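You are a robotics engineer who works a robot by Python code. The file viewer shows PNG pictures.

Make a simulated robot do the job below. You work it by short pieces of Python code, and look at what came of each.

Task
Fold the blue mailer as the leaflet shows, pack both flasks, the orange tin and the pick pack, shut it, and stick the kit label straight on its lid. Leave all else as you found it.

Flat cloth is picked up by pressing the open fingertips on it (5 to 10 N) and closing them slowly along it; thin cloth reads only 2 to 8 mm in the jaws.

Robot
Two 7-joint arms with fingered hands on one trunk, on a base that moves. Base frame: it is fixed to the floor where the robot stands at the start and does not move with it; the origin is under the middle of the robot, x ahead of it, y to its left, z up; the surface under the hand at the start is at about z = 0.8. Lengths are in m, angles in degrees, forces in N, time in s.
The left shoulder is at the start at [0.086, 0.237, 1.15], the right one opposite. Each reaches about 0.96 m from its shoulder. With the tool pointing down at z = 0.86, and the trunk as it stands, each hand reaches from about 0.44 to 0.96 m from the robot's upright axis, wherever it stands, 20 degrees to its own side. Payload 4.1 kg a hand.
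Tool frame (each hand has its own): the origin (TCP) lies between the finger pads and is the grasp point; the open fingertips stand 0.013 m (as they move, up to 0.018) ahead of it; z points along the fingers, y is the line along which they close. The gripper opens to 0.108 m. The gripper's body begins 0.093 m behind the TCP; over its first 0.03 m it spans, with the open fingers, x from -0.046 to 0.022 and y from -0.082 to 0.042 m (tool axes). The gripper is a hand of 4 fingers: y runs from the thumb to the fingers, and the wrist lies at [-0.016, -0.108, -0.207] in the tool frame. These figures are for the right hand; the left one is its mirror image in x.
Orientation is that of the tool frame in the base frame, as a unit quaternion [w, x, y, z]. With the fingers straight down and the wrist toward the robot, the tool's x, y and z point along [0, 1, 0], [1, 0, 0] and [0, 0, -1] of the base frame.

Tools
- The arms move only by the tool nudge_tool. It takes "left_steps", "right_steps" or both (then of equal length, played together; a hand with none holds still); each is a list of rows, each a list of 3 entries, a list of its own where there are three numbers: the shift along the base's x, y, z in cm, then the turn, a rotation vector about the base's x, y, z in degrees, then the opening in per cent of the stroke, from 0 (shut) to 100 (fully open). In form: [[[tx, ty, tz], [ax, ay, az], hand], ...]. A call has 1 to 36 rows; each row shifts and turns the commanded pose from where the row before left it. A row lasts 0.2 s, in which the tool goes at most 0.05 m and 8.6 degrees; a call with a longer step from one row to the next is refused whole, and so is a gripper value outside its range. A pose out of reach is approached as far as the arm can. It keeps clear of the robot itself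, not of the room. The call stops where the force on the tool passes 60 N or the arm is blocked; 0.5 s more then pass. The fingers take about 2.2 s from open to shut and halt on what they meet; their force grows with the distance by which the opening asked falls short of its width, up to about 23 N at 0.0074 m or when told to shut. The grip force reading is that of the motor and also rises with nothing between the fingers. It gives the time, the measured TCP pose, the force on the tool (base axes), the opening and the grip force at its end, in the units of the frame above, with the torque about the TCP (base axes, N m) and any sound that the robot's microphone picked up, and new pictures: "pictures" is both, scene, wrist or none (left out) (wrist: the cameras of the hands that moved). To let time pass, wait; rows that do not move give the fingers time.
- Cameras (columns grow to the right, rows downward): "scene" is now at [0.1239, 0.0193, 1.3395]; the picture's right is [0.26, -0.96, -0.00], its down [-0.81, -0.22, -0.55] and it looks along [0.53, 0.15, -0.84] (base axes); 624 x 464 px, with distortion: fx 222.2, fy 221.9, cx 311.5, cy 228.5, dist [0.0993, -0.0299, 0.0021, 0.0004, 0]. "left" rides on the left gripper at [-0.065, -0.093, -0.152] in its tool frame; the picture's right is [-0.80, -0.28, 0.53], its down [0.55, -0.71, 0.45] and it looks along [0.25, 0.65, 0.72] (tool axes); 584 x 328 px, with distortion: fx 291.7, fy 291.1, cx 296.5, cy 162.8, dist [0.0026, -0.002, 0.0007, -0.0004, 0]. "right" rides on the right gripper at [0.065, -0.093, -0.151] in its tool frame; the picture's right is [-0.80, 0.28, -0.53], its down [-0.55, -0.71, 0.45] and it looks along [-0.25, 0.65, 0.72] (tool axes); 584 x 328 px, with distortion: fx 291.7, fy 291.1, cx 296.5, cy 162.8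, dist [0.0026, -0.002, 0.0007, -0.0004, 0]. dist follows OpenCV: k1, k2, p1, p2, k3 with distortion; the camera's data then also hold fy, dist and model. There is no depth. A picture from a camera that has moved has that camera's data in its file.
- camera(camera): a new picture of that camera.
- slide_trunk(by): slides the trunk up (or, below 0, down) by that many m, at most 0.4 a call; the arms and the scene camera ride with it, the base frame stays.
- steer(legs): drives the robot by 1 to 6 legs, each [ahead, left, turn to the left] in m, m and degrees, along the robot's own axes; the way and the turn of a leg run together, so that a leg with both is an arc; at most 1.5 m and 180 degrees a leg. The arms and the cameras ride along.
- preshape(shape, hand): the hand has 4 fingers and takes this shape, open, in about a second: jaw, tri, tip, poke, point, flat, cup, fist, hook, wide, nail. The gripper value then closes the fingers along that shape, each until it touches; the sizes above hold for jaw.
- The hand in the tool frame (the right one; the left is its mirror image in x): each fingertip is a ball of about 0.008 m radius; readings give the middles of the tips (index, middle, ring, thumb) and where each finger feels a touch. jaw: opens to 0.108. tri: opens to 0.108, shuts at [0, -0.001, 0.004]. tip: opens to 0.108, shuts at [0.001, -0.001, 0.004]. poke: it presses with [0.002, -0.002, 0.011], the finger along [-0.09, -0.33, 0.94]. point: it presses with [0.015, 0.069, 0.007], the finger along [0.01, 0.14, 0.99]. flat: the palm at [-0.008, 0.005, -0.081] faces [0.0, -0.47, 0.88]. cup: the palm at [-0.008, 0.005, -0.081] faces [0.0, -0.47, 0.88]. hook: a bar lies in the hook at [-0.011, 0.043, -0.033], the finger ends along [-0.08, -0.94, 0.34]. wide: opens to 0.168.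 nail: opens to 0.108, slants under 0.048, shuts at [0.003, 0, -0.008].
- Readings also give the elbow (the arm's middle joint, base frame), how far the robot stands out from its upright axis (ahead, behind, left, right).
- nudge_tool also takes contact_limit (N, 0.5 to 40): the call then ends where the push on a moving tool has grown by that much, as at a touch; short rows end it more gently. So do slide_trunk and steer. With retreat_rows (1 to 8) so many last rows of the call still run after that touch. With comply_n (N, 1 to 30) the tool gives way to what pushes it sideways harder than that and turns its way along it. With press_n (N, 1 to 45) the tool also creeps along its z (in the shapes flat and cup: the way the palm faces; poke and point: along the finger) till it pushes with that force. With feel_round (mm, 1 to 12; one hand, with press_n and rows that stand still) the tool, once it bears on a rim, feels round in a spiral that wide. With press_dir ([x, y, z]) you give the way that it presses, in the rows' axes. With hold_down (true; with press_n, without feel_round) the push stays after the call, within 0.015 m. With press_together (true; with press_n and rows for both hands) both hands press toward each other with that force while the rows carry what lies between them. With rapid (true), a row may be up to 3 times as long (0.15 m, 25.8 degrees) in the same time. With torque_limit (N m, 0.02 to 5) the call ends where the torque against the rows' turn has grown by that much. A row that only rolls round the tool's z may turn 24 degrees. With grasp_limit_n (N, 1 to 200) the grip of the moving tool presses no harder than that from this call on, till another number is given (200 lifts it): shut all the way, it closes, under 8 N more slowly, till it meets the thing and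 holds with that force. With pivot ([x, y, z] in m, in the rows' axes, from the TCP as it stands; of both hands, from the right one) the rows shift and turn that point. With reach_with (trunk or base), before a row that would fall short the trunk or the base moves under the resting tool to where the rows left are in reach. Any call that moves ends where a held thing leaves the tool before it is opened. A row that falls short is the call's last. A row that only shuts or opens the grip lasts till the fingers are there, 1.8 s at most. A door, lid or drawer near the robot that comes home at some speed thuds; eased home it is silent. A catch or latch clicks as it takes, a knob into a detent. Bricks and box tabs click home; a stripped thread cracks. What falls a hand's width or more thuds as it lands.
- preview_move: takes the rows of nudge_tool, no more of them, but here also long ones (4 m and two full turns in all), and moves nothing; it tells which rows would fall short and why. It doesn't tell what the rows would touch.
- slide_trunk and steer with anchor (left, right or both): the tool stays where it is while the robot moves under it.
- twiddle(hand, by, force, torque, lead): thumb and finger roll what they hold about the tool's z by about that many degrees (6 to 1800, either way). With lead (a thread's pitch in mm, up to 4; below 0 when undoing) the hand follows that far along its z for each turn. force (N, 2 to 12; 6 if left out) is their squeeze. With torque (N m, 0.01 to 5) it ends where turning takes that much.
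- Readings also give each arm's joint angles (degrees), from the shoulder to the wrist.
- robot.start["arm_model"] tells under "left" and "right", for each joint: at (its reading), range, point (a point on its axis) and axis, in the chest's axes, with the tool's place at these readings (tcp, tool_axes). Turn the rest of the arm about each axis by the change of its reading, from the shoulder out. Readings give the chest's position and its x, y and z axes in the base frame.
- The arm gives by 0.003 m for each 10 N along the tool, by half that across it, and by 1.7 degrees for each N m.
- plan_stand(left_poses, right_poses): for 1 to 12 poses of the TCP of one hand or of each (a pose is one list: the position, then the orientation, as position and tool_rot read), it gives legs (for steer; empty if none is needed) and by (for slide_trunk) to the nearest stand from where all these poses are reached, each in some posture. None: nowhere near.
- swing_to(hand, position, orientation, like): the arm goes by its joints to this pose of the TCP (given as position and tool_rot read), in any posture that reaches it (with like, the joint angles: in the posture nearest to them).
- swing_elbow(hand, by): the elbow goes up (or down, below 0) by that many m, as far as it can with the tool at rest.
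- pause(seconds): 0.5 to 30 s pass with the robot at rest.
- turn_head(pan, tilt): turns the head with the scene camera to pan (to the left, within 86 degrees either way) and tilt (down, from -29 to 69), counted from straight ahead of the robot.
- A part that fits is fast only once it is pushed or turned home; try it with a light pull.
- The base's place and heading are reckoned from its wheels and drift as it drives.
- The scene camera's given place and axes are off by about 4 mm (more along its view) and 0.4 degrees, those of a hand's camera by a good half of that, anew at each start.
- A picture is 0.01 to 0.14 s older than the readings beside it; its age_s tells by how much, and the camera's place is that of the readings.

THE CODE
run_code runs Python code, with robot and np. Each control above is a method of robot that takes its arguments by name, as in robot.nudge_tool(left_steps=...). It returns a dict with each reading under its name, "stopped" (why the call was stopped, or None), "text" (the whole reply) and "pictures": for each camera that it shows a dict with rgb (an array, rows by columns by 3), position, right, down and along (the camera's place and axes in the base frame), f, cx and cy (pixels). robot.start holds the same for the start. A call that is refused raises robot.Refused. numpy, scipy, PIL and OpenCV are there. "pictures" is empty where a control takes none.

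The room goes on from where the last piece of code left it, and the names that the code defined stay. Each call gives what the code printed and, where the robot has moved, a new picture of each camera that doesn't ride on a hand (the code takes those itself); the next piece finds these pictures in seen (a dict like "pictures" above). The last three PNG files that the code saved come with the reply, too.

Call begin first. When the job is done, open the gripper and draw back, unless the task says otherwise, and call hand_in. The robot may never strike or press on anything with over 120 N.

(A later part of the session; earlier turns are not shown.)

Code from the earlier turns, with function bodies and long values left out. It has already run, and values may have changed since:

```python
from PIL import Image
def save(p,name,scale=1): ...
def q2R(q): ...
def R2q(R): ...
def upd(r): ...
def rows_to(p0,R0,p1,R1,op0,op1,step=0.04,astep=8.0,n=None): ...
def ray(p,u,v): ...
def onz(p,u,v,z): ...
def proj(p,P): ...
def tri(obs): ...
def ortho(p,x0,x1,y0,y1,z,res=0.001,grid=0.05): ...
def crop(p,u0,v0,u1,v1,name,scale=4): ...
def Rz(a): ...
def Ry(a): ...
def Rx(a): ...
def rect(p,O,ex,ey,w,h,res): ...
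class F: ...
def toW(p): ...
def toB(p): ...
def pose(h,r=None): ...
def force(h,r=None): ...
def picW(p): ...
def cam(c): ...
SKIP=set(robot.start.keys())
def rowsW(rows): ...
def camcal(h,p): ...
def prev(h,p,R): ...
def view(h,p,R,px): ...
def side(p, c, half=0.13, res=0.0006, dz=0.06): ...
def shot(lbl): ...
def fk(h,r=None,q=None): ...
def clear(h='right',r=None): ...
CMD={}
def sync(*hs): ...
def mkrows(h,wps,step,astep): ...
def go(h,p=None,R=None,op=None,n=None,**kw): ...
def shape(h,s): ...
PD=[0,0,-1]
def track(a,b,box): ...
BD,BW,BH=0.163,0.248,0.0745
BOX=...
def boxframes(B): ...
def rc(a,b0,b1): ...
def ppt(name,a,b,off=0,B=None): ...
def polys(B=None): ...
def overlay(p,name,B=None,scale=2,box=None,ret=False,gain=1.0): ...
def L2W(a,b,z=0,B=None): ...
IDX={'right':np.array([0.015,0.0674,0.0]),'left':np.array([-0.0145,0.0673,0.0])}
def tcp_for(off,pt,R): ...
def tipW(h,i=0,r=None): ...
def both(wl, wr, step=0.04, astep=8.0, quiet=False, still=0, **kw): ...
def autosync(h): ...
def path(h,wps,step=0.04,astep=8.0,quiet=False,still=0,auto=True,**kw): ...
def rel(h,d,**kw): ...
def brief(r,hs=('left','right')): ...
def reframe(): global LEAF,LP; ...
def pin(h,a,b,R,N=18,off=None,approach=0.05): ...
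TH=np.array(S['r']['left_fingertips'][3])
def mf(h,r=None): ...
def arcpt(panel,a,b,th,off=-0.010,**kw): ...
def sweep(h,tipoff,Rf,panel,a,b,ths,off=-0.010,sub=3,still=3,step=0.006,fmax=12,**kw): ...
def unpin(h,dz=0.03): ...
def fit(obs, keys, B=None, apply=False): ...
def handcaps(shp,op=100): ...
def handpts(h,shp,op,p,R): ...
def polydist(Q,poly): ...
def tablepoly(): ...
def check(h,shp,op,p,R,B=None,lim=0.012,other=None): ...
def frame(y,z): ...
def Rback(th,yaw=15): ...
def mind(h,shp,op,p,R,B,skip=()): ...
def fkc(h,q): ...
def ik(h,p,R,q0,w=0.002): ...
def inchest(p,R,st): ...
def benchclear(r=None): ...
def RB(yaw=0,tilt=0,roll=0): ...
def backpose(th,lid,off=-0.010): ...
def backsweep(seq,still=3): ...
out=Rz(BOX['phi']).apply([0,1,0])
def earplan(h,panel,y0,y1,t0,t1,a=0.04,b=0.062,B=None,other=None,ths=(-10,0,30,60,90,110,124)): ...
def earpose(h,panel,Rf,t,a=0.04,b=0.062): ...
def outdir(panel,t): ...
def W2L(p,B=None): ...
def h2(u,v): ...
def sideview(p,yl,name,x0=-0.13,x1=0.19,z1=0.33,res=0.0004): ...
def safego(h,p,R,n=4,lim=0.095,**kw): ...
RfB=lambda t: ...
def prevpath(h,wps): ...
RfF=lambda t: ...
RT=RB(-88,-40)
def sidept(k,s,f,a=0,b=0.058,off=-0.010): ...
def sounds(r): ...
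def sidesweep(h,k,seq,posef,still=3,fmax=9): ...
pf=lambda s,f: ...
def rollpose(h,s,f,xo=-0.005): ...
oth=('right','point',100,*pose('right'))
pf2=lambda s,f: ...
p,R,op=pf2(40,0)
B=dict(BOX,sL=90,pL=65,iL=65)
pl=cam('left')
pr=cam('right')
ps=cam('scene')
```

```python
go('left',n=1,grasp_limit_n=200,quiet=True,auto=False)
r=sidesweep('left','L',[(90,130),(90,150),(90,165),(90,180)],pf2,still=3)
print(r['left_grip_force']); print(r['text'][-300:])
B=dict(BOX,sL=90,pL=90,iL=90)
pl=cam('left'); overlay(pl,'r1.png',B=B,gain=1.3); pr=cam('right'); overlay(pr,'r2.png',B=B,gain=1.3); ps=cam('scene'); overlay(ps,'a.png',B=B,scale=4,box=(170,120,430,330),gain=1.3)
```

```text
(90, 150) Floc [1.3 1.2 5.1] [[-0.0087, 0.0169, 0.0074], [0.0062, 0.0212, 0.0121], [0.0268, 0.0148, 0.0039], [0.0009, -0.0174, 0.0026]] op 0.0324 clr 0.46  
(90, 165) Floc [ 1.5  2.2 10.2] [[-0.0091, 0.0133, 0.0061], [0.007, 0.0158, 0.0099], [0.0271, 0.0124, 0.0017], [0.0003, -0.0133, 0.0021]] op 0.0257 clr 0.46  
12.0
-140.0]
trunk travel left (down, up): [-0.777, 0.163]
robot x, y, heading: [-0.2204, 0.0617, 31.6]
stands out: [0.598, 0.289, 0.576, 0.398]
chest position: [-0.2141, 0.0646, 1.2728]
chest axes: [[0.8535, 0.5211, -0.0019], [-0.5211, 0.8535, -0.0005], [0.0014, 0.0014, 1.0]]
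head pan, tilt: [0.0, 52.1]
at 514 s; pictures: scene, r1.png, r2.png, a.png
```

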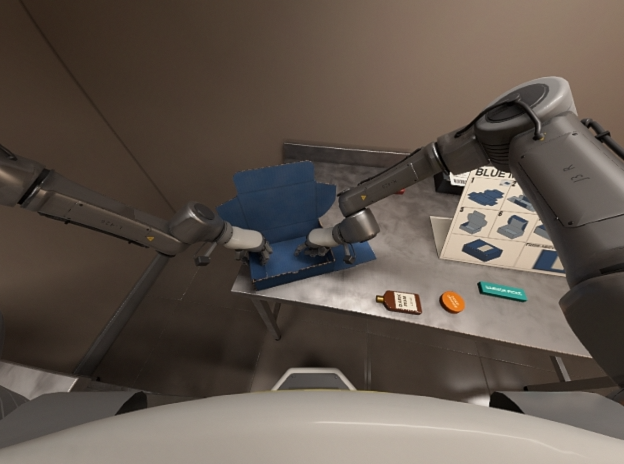

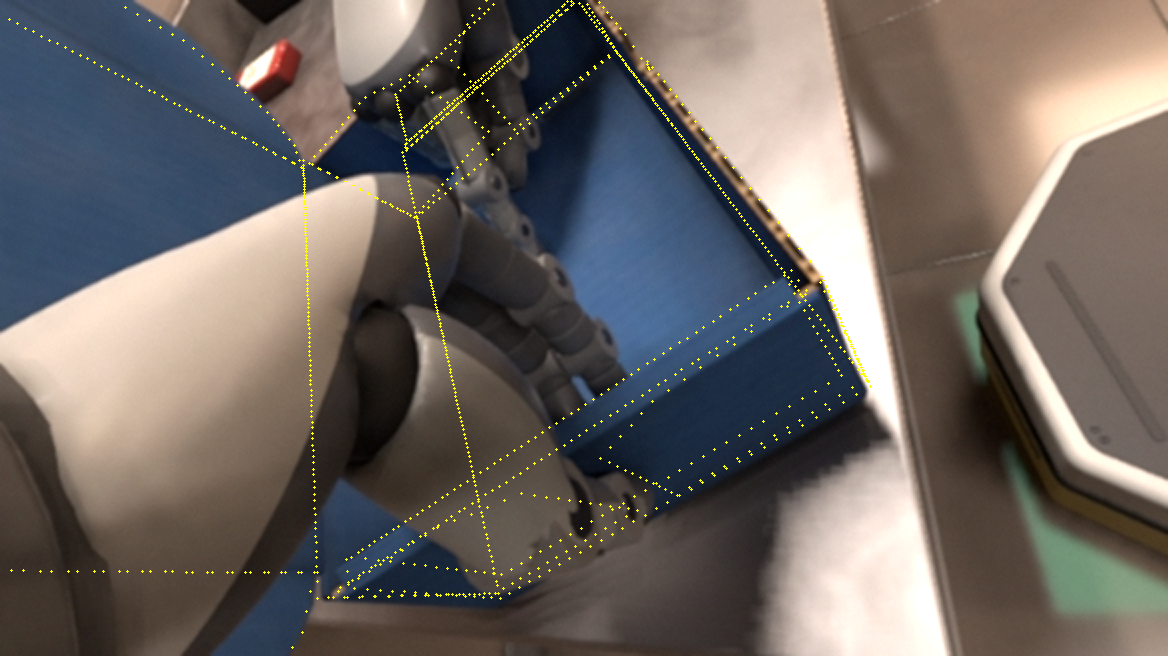

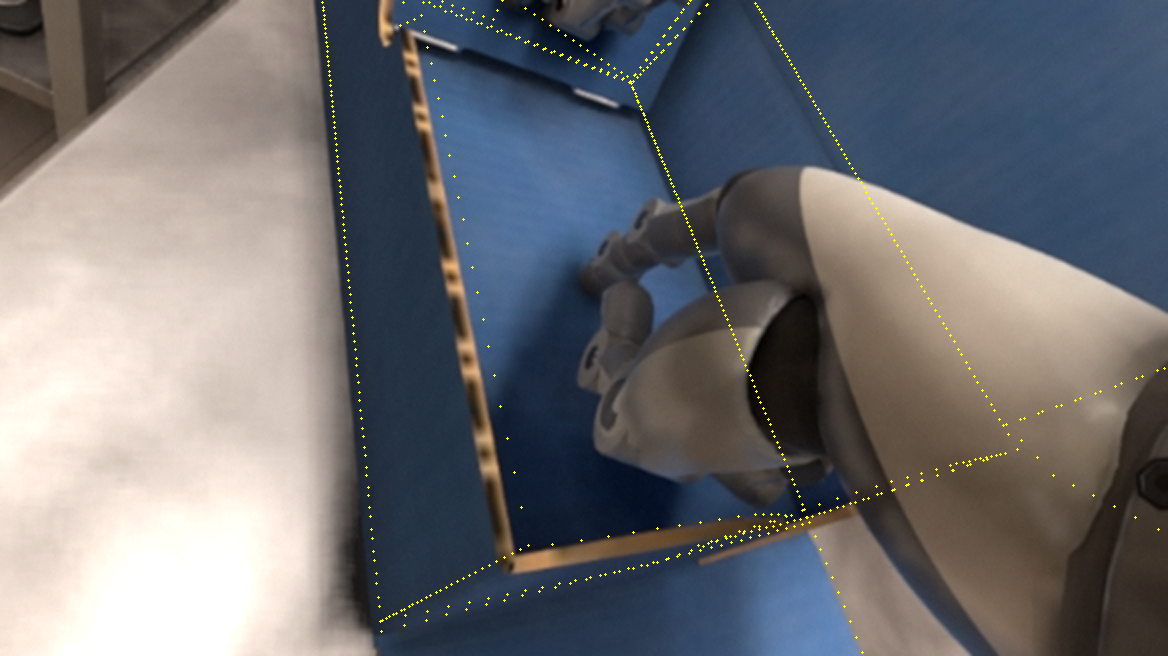

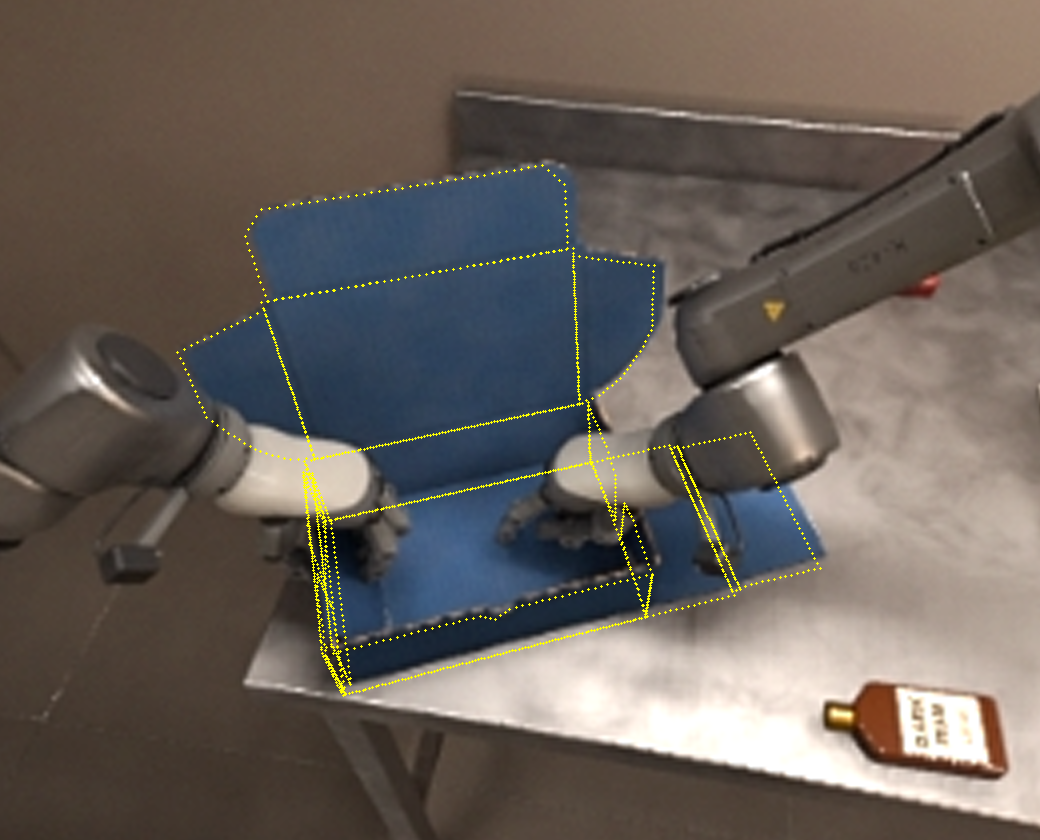

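```python
B=dict(BOX,sL=90,pL=75,iL=78)
fit([(pr,(460,50),'iL',-0.025,0.0745,-0.002),(pr,(574,91),'iL',0.025,0.0745,-0.002),(pr,(620,107),'iL',0.058,0.0745,-0.002),(pr,(645,112),'iL',0.076,0.073,-0.002)],['iL','x'],B=B)
crop(pr,170,0,370,90,'r2.png',6); crop(pl,340,100,460,220,'r1.png',7)
print([W2L(tipW('left',i)) for i in range(4)])
```

```text
{'iL': 77.8278, 'x': 0.5073} res mm [3.5 4.9 3.1 3.9]
[array([-0.0115,  0.0955,  0.041 ]), array([0.0066, 0.0939, 0.0424]), array([0.0244, 0.0963, 0.0456]), array([-0.0026,  0.1322,  0.0467])]
at 514 s; pictures: r2.png, r1.png
```

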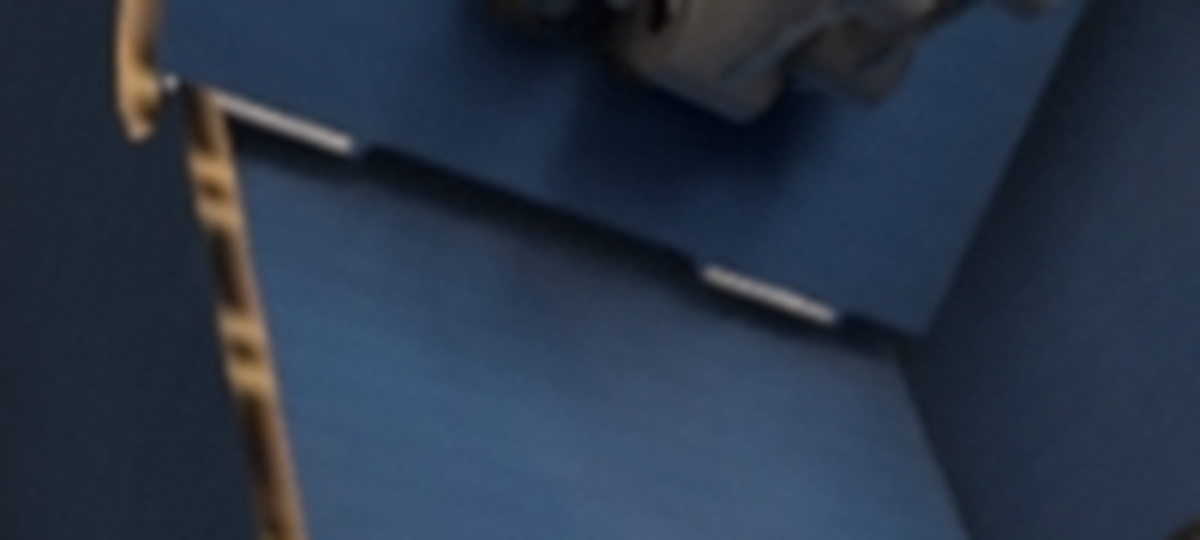

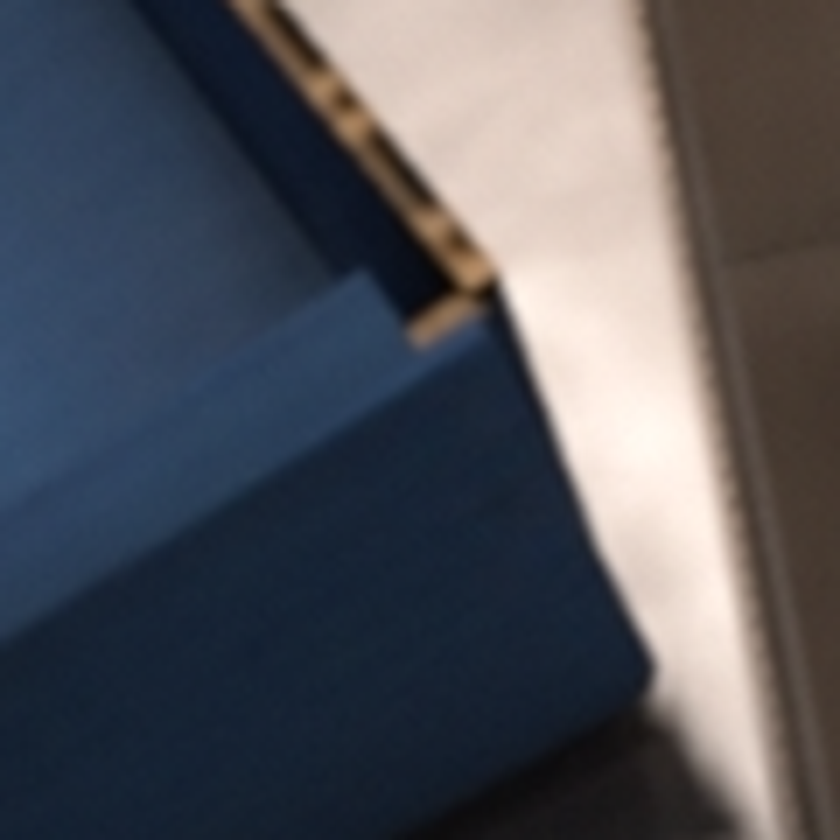

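```python
def floc(h): return Rz(BOX['phi']).inv().apply(mf(h))
def lrel(h,d,**kw):
    kw.setdefault('auto',False); kw.setdefault('quiet',True)
    return go(h,CMD[h][0]+Rz(BOX['phi']).apply(d),**kw)
def rep(h,r): print('p',W2L(pose(h)[0]),'F',np.round(floc(h),1),'op %.4f gf %.1f'%(r[h+'_opening'],r[h+'_grip_force']),sounds(r) or '',r['stopped'] or '')
r=lrel('left',[0,0,0.005],step=0.002,still=3); rep('left',r)
for op in(16,11,6):
    f=floc('left')
    r=lrel('left',[0,0.0022,np.clip(f[2]+1,-3,5)*0.0004],op=op,n=2,still=4); rep('left',r)
pr=cam('right'); crop(pr,170,0,370,90,'r2.png',6); pl=cam('left'); overlay(pl,'r1.png',B=dict(BOX,sL=90,pL=90,iL=90),gain=1.3)
```

```text
p [-0.0032  0.1148  0.049 ] F [ 2.  -0.3  0. ] op 0.0253 gf 9.2  
p [-0.0036  0.1165  0.0483] F [ 2.6 -0.2  0.2] op 0.0232 gf 16.0  
p [-0.0043  0.1185  0.0483] F [ 3.4 -2.7 -0.1] op 0.0180 gf 18.7  
p [-0.0043  0.1201  0.0489] F [ 1.7 -5.4  0. ] op 0.0170 gf 23.4
at 521 s; pictures: scene, r2.png, r1.png
```

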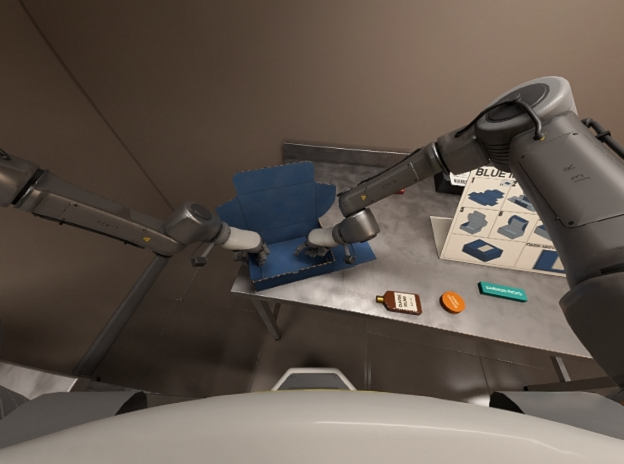

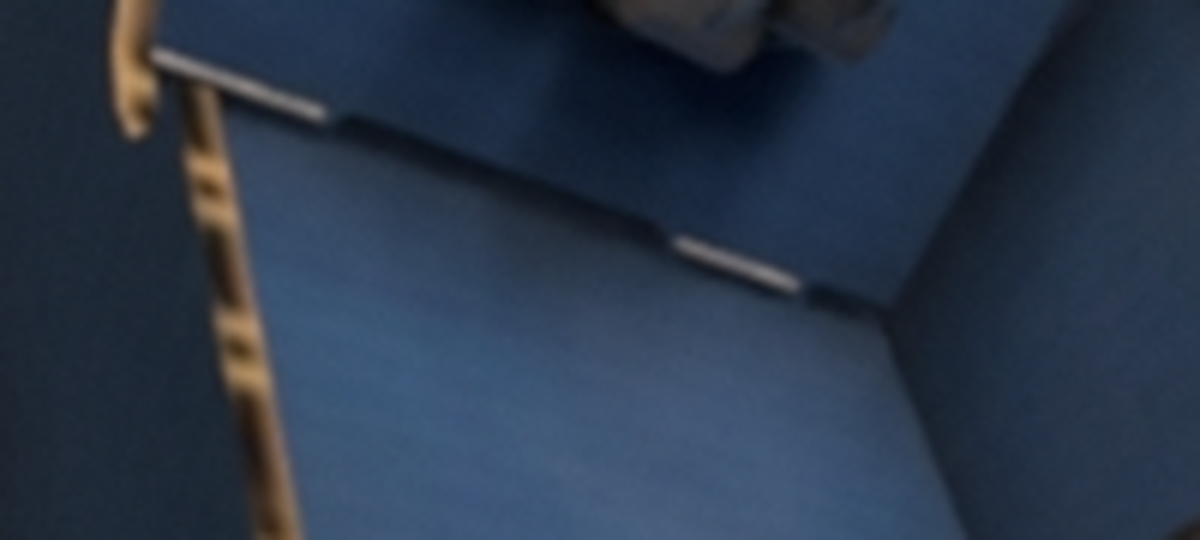

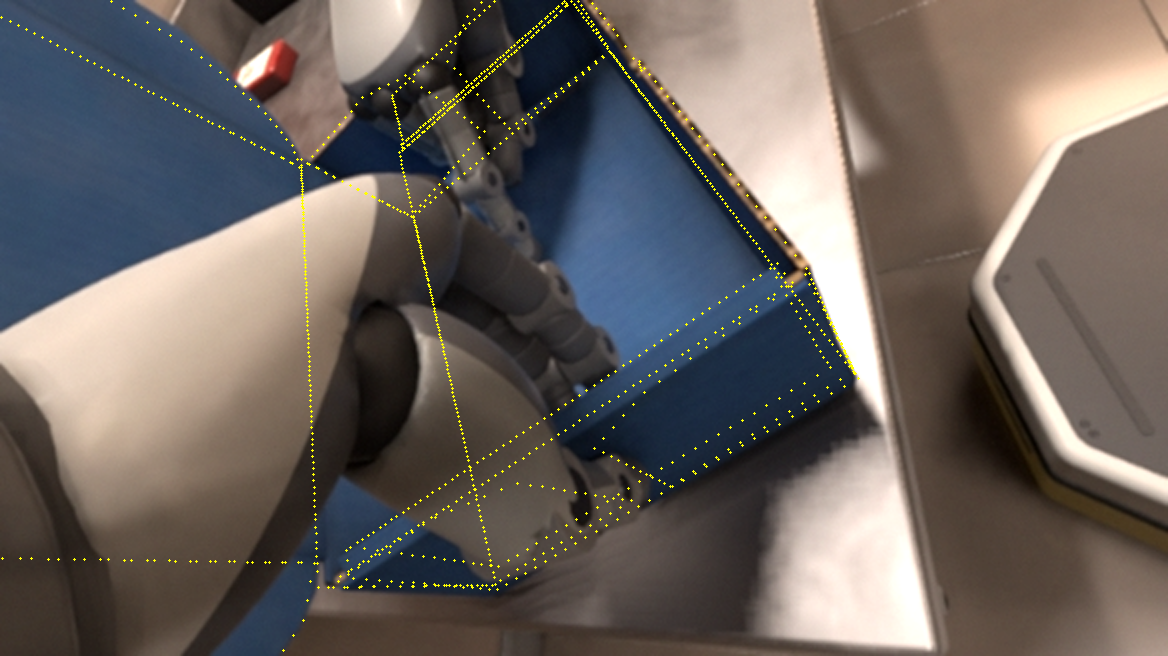

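```python
R=CMD['left'][1]
r=go('left',L2W(-0.005,0.1125,0.047),RB(-90,2),op=28,n=4,still=2,auto=False,quiet=True); rep('left',r)
r=go('left',L2W(-0.005,0.1095,0.022),RB(-90,2),op=33,step=0.004,still=3,auto=False,quiet=True); rep('left',r)
for op in(27,21,15,10,5):
    f=floc('left')
    r=lrel('left',[0,0.0022+np.clip(f[1],-6,6)*0.0002,np.clip(f[2]+1,-3,5)*0.0004],op=op,n=2,still=4); rep('left',r)
    if sounds(r): break
pr=cam('right'); crop(pr,170,0,370,90,'r2.png',6); pl=cam('left'); overlay(pl,'r1.png',B=dict(BOX,sL=90,pL=90,iL=90),gain=1.3)
```

```text
p [-0.0039  0.1124  0.0472] F [-0.1 -0.6  0.6] op 0.0314 gf 0.1  
p [-0.0032  0.109   0.0238] F [-0.  -0.1  0.9] op 0.0351 gf 0.0  
p [-0.0028  0.1118  0.0229] F [1.  3.3 0.1] op 0.0273 gf 1.0  
p [-0.0047  0.114   0.0231] F [ 1.   3.8 -0.5] op 0.0234 gf 2.1  
p [-0.0047  0.1174  0.023 ] F [ 1.6  4.2 -1.4] op 0.0178 gf 4.4  
p [-0.0039  0.1207  0.0221] F [1.9 2.4 0.6] op 0.0132 gf 7.9  
p [-0.0044  0.1234  0.0238] F [ 2.1 -3.1 -0.4] op 0.0091 gf 10.4
at 533 s; pictures: scene, r2.png, r1.png
```

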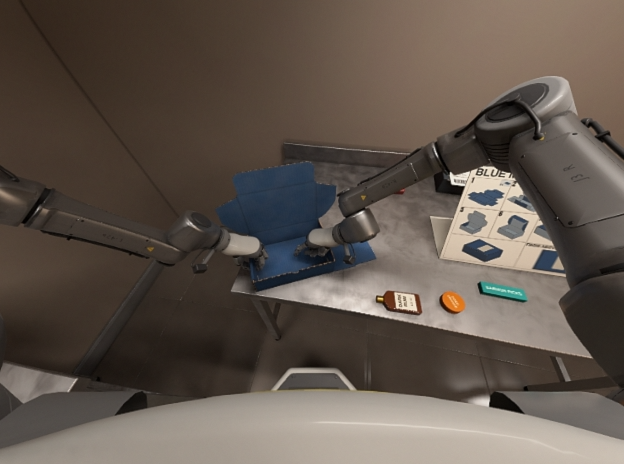

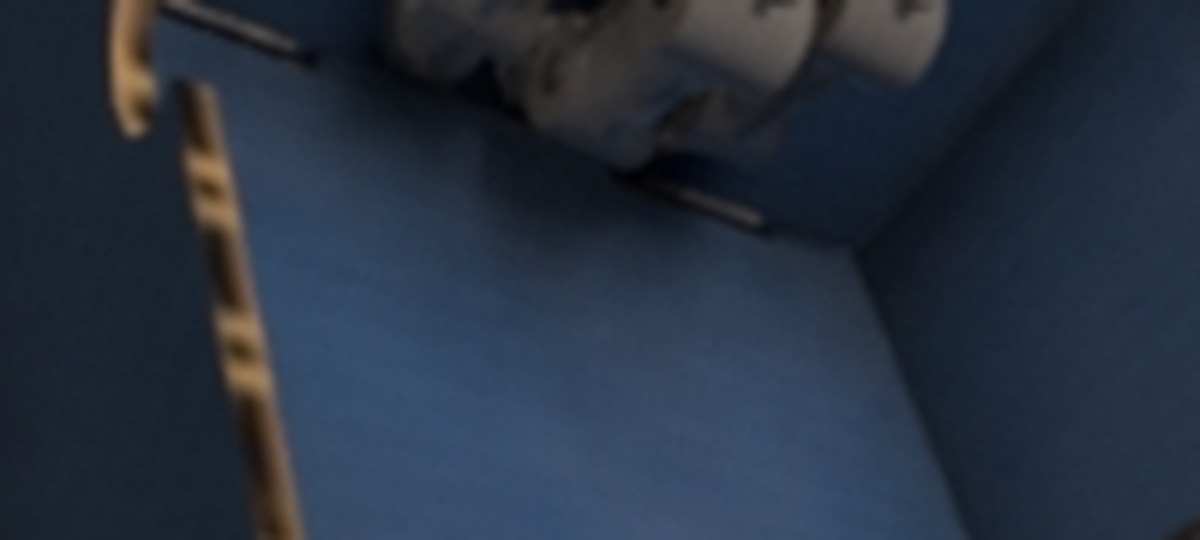

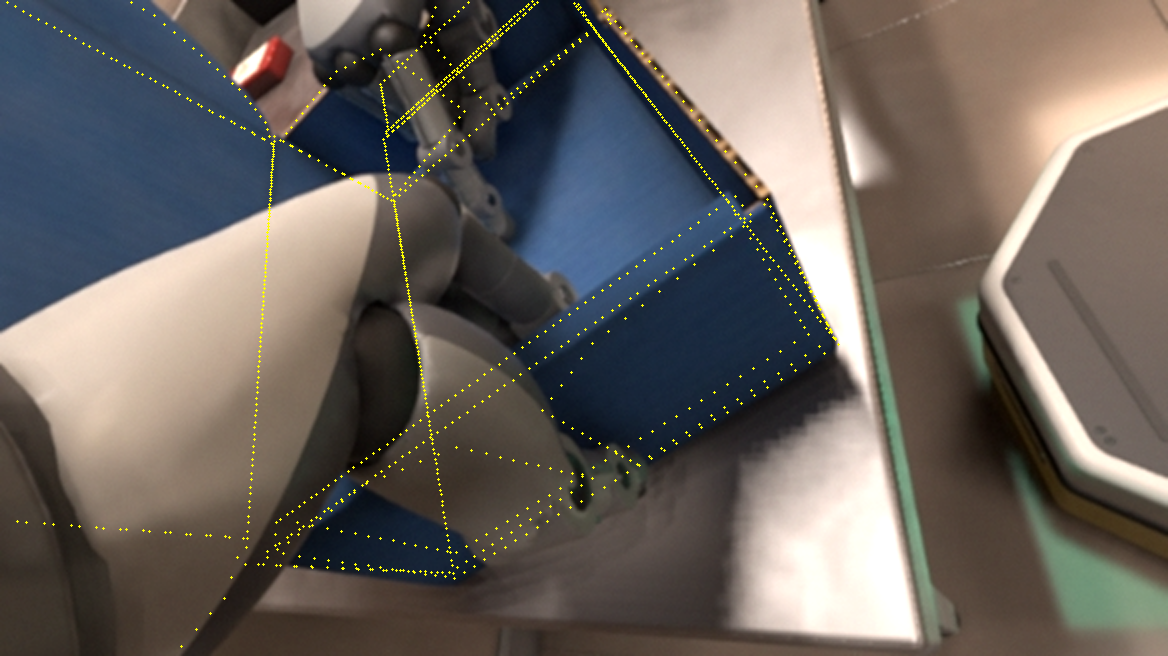

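```python
r=lrel('left',[0,-0.0005,-0.001],op=0,n=2,still=5); rep('left',r); print([k for k in r if k not in SKIP]); 
r=lrel('left',[0,-0.002,0],op=45,n=3,still=4); rep('left',r); print([k for k in r if k not in SKIP])
r=lrel('left',[0,0,0.10],step=0.02,still=2)
pr=cam('right'); crop(pr,170,0,370,90,'r2.png',6); pl=cam('left'); overlay(pl,'r1.png',B=dict(BOX,sL=90,pL=90,iL=90),gain=1.3)
ps=cam('scene'); overlay(ps,'a.png',B=dict(BOX,sL=90,pL=90,iL=90),scale=4,box=(170,120,430,330),gain=1.3)
```

```text
p [-0.0042  0.1225  0.0224] F [ 0.7 -1.   3. ] op 0.0080 gf 22.6  
['left_mean force', 'left_touch', 'right_mean force', 'right_still pressing with', 'right_touch', "left joints allow a turn about the tool's z of"]
p [-0.0028  0.1213  0.022 ] F [-0.1 -0.3  0.2] op 0.0477 gf 0.1  
['left_mean force', 'left_touch', 'right_mean force', 'right_still pressing with', 'right_touch', "left joints allow a turn about the tool's z of"]
at 540 s; pictures: scene, r2.png, r1.png, a.png
```

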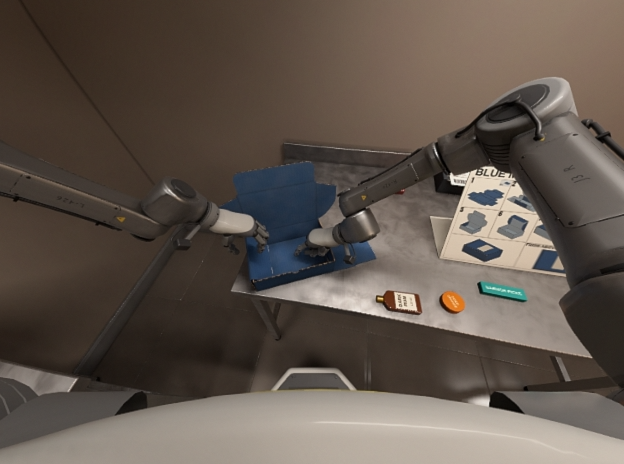

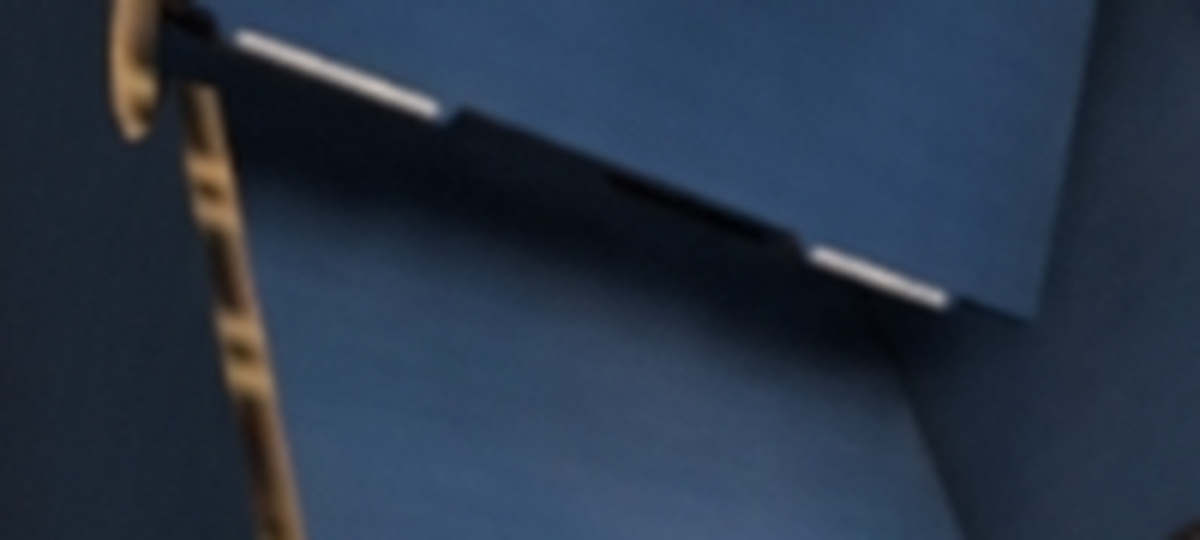

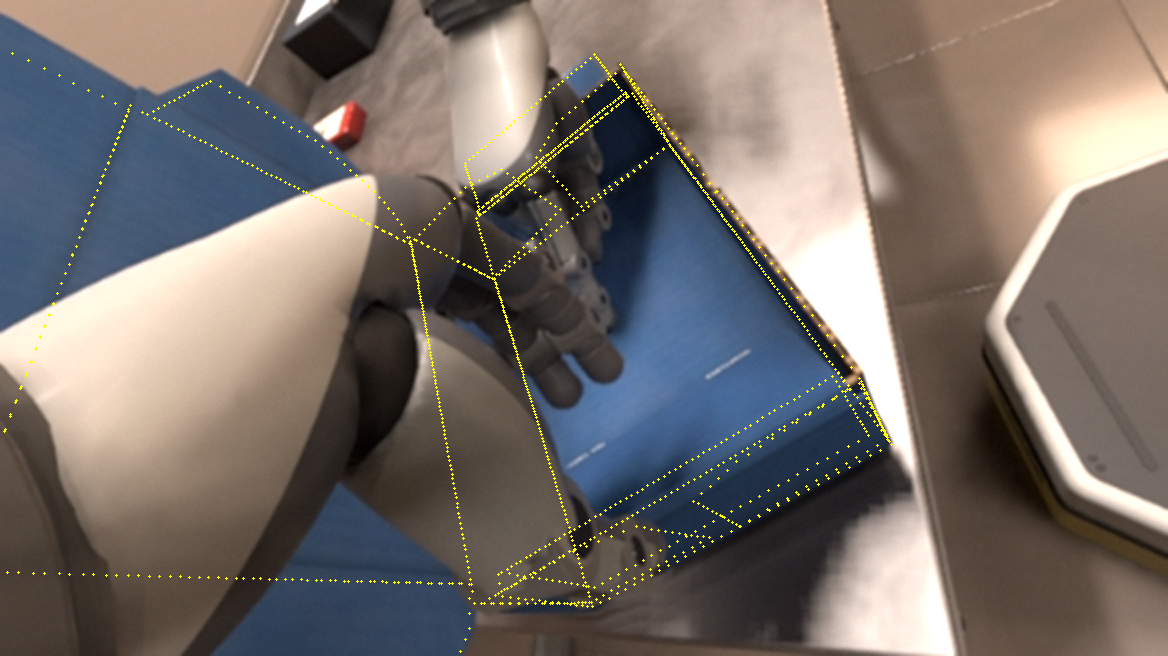

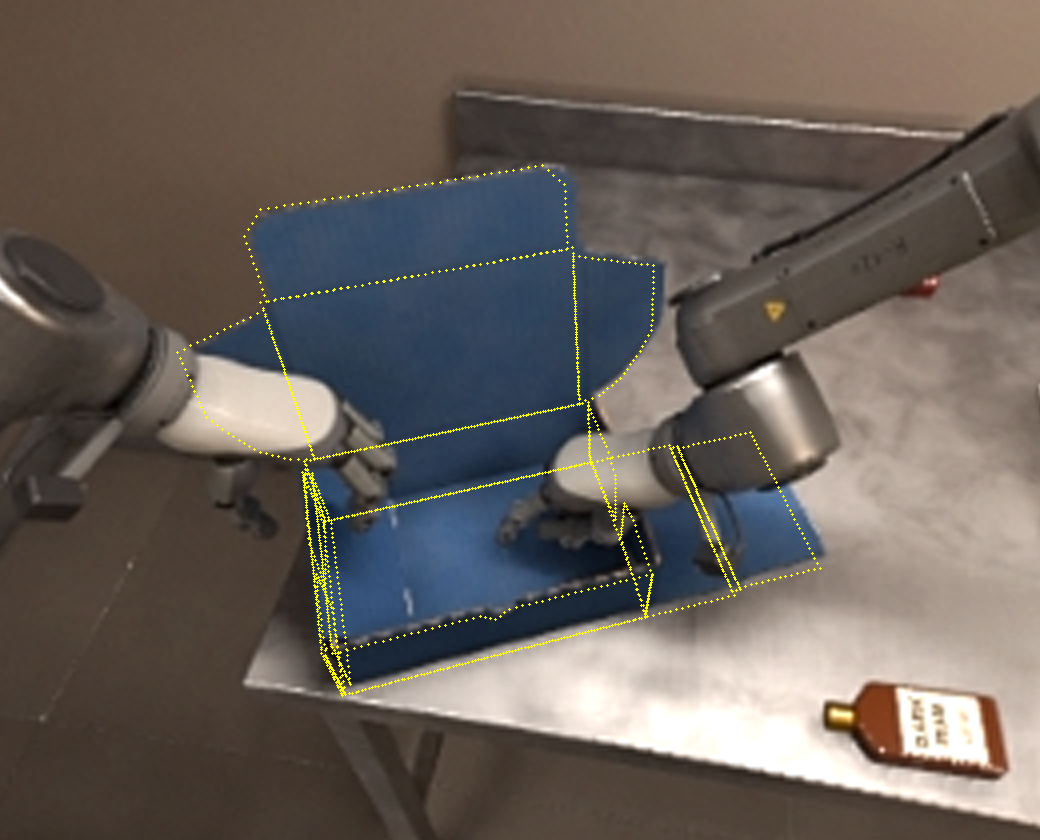

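```python
go('left',L2W(-0.03,0.16,0.16),RB(-40,0),op=45,quiet=True)
R=RB(-15,-15)
go('left',L2W(-0.06,0.185,0.10),R,quiet=True,still=2)
pl=cam('left'); print(W2L(pl['position'])); 
B=dict(BOX,sL=88,pL=70,iL=70); overlay(pl,'r1.png',B=B,gain=1.5); crop(pl,330,80,584,328,'r2.png',4)
```

```text
t=542.8 stopped=None
 left p=[0.4343 0.2239 0.9443] rv=[ -0.1  -3.8 -18.8] F=[ 0.2 -0.3  0.1] T=[ 0.01 -0.02  0.02] op=0.0472 gf=0.0
  left hand out of reach, approached as far as the arm can: row 2 (row 2: joint 3, 4 at its end (1 is at the shoulder); short by 0.018 m and 7.0 degrees)
  right_still pressing with: 20
  right_touch: [[0.0162, 0.072, 0.0051], None, None, None]
[-0.16    0.1688  0.2881]
at 543 s; pictures: scene, r1.png, r2.png
```

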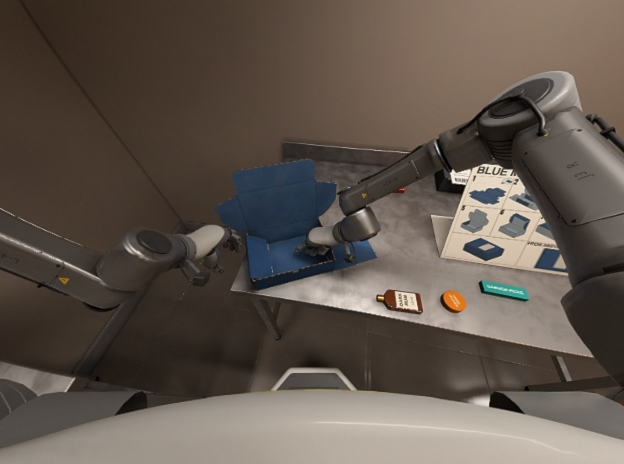

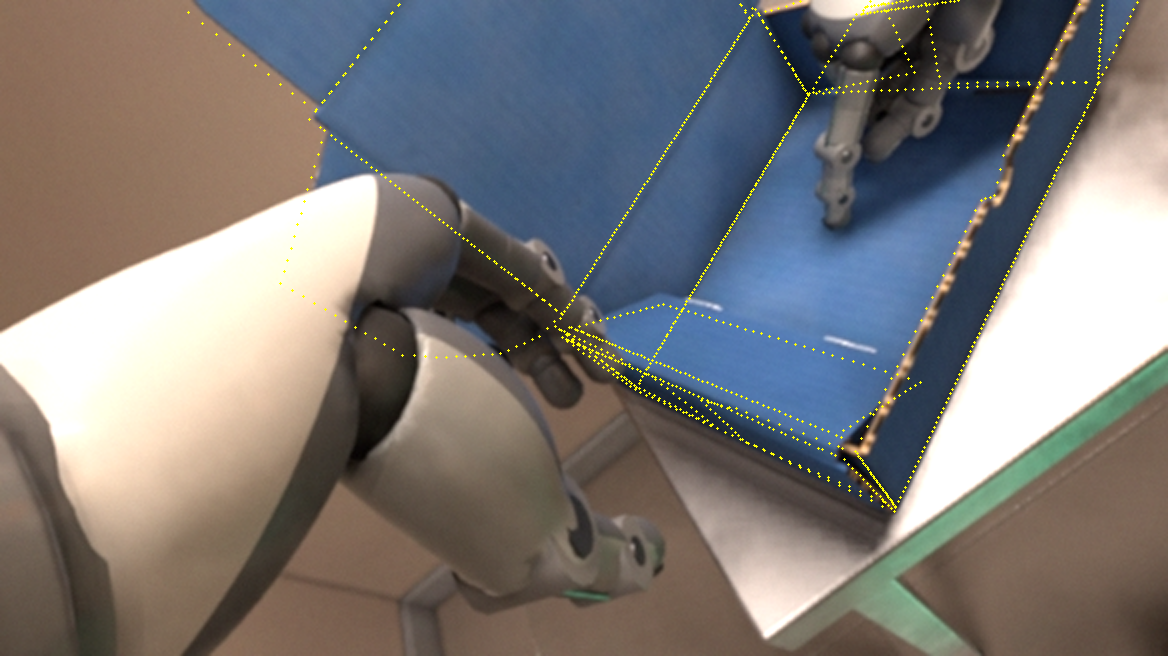

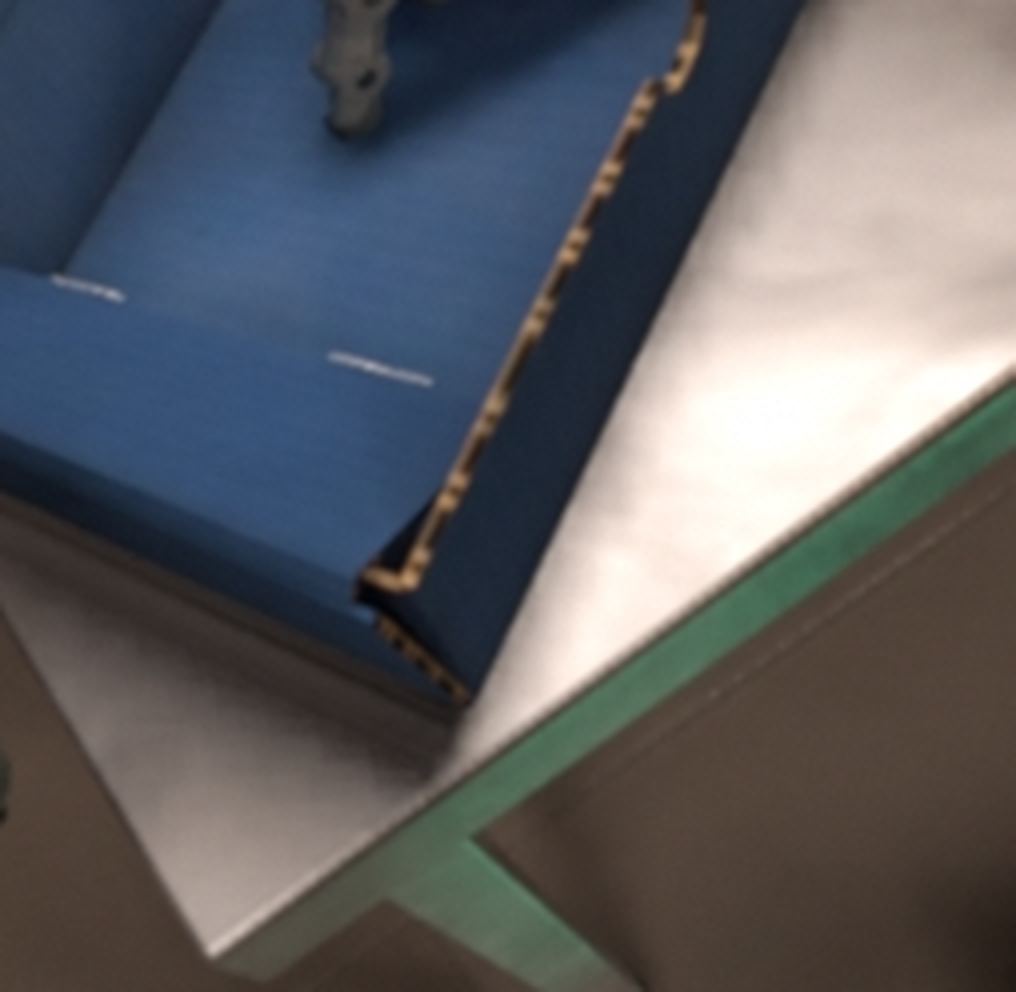

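```python
sync('left')
def rollpose(h,s,f,xo=-0.005):
    k='L' if h=='left' else 'R'; sg=1 if h=='left' else -1
    b=np.interp(f,[0,110,150,180],[0.050,0.050,0.056,0.056]); tilt=np.interp(s+f,[60,110,170,190,220,245],[-40,-33,-30,-20,-3,2])
    P=W2L(sidept(k,s,f,a=xo,b=b)); R=RB(-90*sg,tilt)
    Dy=(BW/2+0.0108)-sg*P[1]
    D=Dy/np.cos(np.radians(tilt))+np.interp(s+f,[110,150,175],[0.07,0.025,0.0]) if s+f>=110 else 0.10
    op=float(np.clip((min(D,0.10)-0.015)/0.106*100,0,100))
    fo=np.array([0,0.007+0.054*op/100,0.004])
    return tcp_for(fo,L2W(*P),R),R,op
p,R,op=pf2(90,122)
go('left',p+[0,0,0.07]+out*0.005,R,op=op+12,quiet=True)
go('left',p+out*0.005,R,step=0.012,quiet=True,still=2)
r=sidesweep('left','L',[(90,122),(90,140),(90,155),(90,168),(90,180)],pf2,still=2,fmax=12); rep('left',r)
def tabpic():
    p=cam('right'); return np.array(Image.fromarray(np.clip(p['rgb'][0:60,190:340]*2.0,0,255).astype(np.uint8)).resize((900,360),Image.LANCZOS))
ims=[tabpic()]
r=lrel('left',[0,0,0],op=2,n=2,still=4); rep('left',r); ims.append(tabpic())
for i in range(2):
    r=lrel('left',[0,0,-0.0025],n=2,still=3); rep('left',r)
ims.append(tabpic()); Image.fromarray(np.vstack(ims)).save('a.png')
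print([W2L(tipW('left',i)) for i in range(4)])
```

```text
(90, 140) Floc [ 0.7  1.  -0.2] [[-0.0081, 0.021, 0.0081], None, None, [0.0016, -0.0213, 0.0028]] op 0.0422 clr 0.44  
(90, 155) Floc [0.5 4.  0.7] [[-0.0088, 0.0165, 0.0072], None, None, [0.0011, -0.0163, 0.0031]] op 0.0318 clr 0.45  
(90, 168) Floc [2.8 7.8 5.6] [[-0.0075, 0.0115, 0.0055], [0.0102, 0.0113, 0.004], None, [-0.0001, -0.0102, 0.0007]] op 0.0251 clr 0.44  
(90, 180) Floc [1.1 6.7 4.3] [[-0.0091, 0.0066, 0.0027], [0.0098, 0.0056, 0.0029], None, [-0.0005, -0.0043, 0.0012]] op 0.0138 clr 0.43  
p [-0.0041  0.1231  0.0279] F [1.1 6.7 4.3] op 0.0138 gf 12.3  
p [-0.0042  0.1217  0.0282] F [0.3 4.4 4.2] op 0.0116 gf 22.8  
p [-0.0049  0.1203  0.0271] F [-1.3  5.   9.4] op 0.0125 gf 23.2  
p [-0.0045  0.1215  0.0256] F [-1.6  5.1 14.1] op 0.0129 gf 23.1  
[array([-0.0139,  0.1129,  0.0234]), array([0.0045, 0.1126, 0.0243]), array([0.0232, 0.1114, 0.0262]), array([-0.0052,  0.1325,  0.0256])]
at 557 s; pictures: scene, a.png
```

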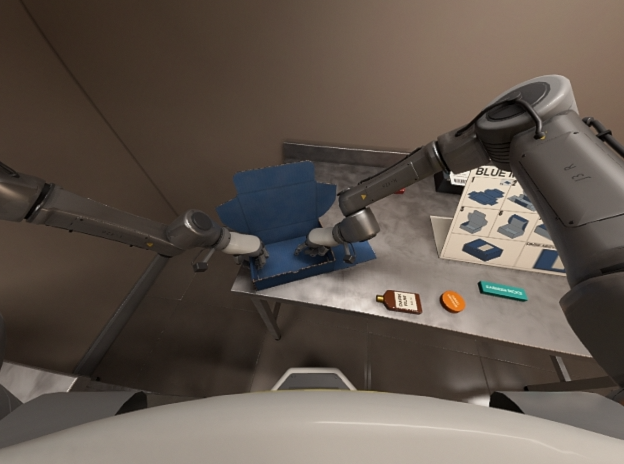

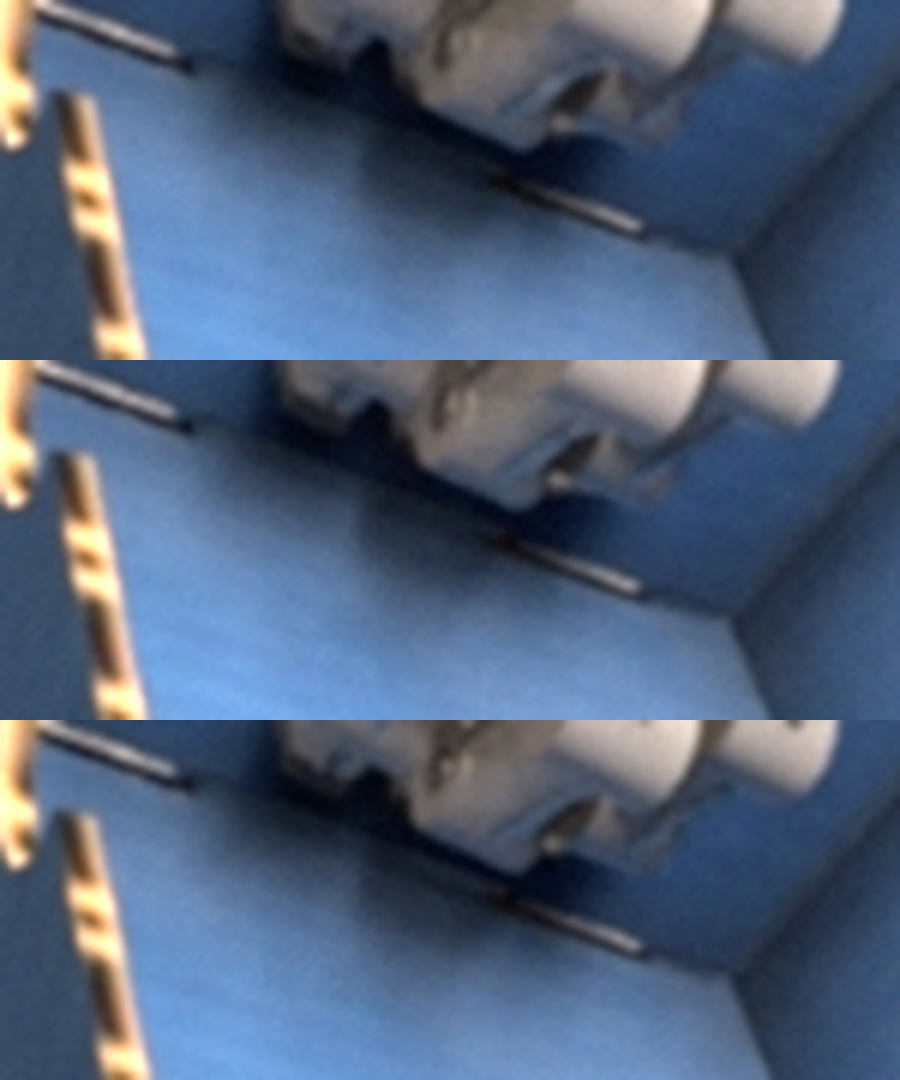

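```python
r=lrel('left',[0,0.001,0.004],n=2,still=3,op=0,grasp_limit_n=9); rep('left',r)
ims=[tabpic()]
BOX.update(sL=90,pL=90,iL=90,back=83)
oth=('left','jaw',6,*pose('left'))
for yaw,tilt in[(30,-10),(45,-10),(45,-25),(60,-10),(60,-25)]:
    R=RB(yaw,tilt); p=tcp_for(IDX['right'],L2W(-0.056,0.119,0.090),R)
    print(yaw,tilt,check('right','point',100,p,R,lim=0.005,other=oth),'|',prevpath('right',[(pose('right')[0]+[0,0,0.11],),(p+[0,0,0.03],R),(p,R)]))
Image.fromarray(np.vstack(ims)).save('a.png')
```

```text
p [-0.0053  0.1205  0.0266] F [-1.1  2.2  4.5] op 0.0127 gf 8.6  
30 -10 pL/index2 2, iL/index2 3, sL/index2 4, OTHER palm/index1 26 | every row is in reach
45 -10 pL/index2 2, iL/index2 3, sL/index2 4, OTHER index0/ring0 21 | every row is in reach
45 -25 pL/index2 2, iL/index2 3, sL/index2 4, OTHER index0/ring0 27 | every row is in reach
60 -10 pL/index2 2, iL/index2 3, sL/index2 4, OTHER index0/ring0 7 | every row is in reach
60 -25 pL/index2 2, iL/index2 3, sL/index2 4, OTHER index0/ring0 14 | every row is in reach
at 559 s; pictures: scene, a.png
```

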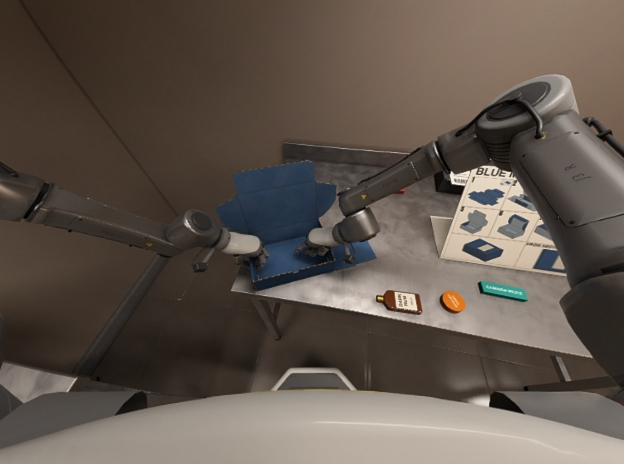

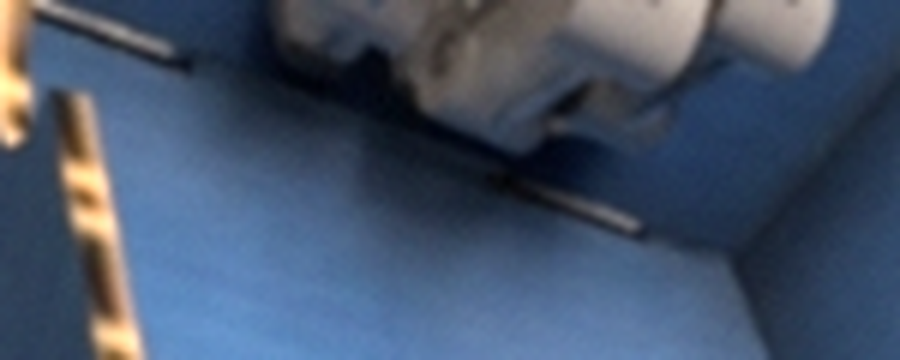

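```python
unpin('right',0.115)
R=RB(42,-22); p=tcp_for(IDX['right'],L2W(-0.056,0.119,0.090),R)
path('right',[(tcp_for(IDX['right'],L2W(-0.06,0.02,0.13),R),R),(p+[0,0,0.02],R)],step=0.025,still=2)
print(W2L(tipW('right')))
r=rel('right',[0,0,-0.03],step=0.002,contact_limit=2); print(W2L(tipW('right')))
pl=cam('left'); overlay(pl,'r1.png',gain=1.3)
for N in(6,12,20):
    r=go('right',n=5,press_n=N,press_dir=PD,quiet=True,auto=False); rep('right',r); print(W2L(tipW('right')),r.get('right_touch'),[k for k in r if k not in SKIP],np.round(floc('left'),1))
pr=cam('right'); overlay(pr,'r2.png',gain=1.5)
```

```text
t=562.5 stopped=None
 right p=[0.4066 0.1118 0.8855] rv=[ 10.9 -20.   56.3] F=[ 0.3 -0.2 -0.6] T=[-0.01 -0.03  0.03] op=0.0000 gf=0.1 leaf=0.27
  left_touch: [[-0.0086, 0.0049, 0.0038], [0.0101, 0.0058, 0.0027], [0.0279, 0.0053, 0.0001], [-0.0009, -0.0044, 0.0025]]
  right_mean force: [0.34 0.05 0.01]
[-0.0554  0.119   0.1108]
t=566.0 stopped=stopped in row 15 (right hand) (touch)
 right p=[0.4061 0.1111 0.8607] rv=[ 11.2 -20.   56.4] F=[-0.4  0.6  1.6] T=[ 0.06 -0.01  0.08] op=0.0000 gf=0.2 leaf=0.28
  left_touch: [[-0.0095, 0.0048, 0.0038], [0.01, 0.0049, 0.0023], [0.0265, 0.005, -0.0001], [-0.0006, -0.0041, 0.0017]]
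  right_touch: [[0.013, 0.0646, 0.0038], None, None, None]
[-0.0563  0.1177  0.0872]
p [-0.0936  0.0669  0.0593] F [-0.6  0.5  4.4] op 0.0000 gf 0.1  
[-0.0559  0.1212  0.0856] [[0.013, 0.0654, 0.0031], None, None, None] ['left_mean force', 'left_touch', 'right_mean force', 'right_touch', "right joints allow a turn about the tool's z of"] [ 0.7 -0.1  0.5]
p [-0.0925  0.0658  0.0549] F [-0.3  0.8  8.2] op 0.0000 gf 0.0  
[-0.0555  0.1203  0.0833] [[0.0146, 0.0667, 0.0013], None, None, None] ['left_mean force', 'left_touch', 'right_mean force', 'right_touch', "right joints allow a turn about the tool's z of"] [1.1 0.2 0.3]
p [-0.093   0.0676  0.0521] F [-0.6  1.8 15.4] op 0.0000 gf 0.0  
[-0.0559  0.1212  0.0833] [[0.0138, 0.0683, 0.0014], None, None, None] ['left_mean force', 'left_touch', 'right_mean force', 'right_touch', "right joints allow a turn about the tool's z of"] [1.6 0.1 0.1]
at 571 s; pictures: scene, r1.png, r2.png
```

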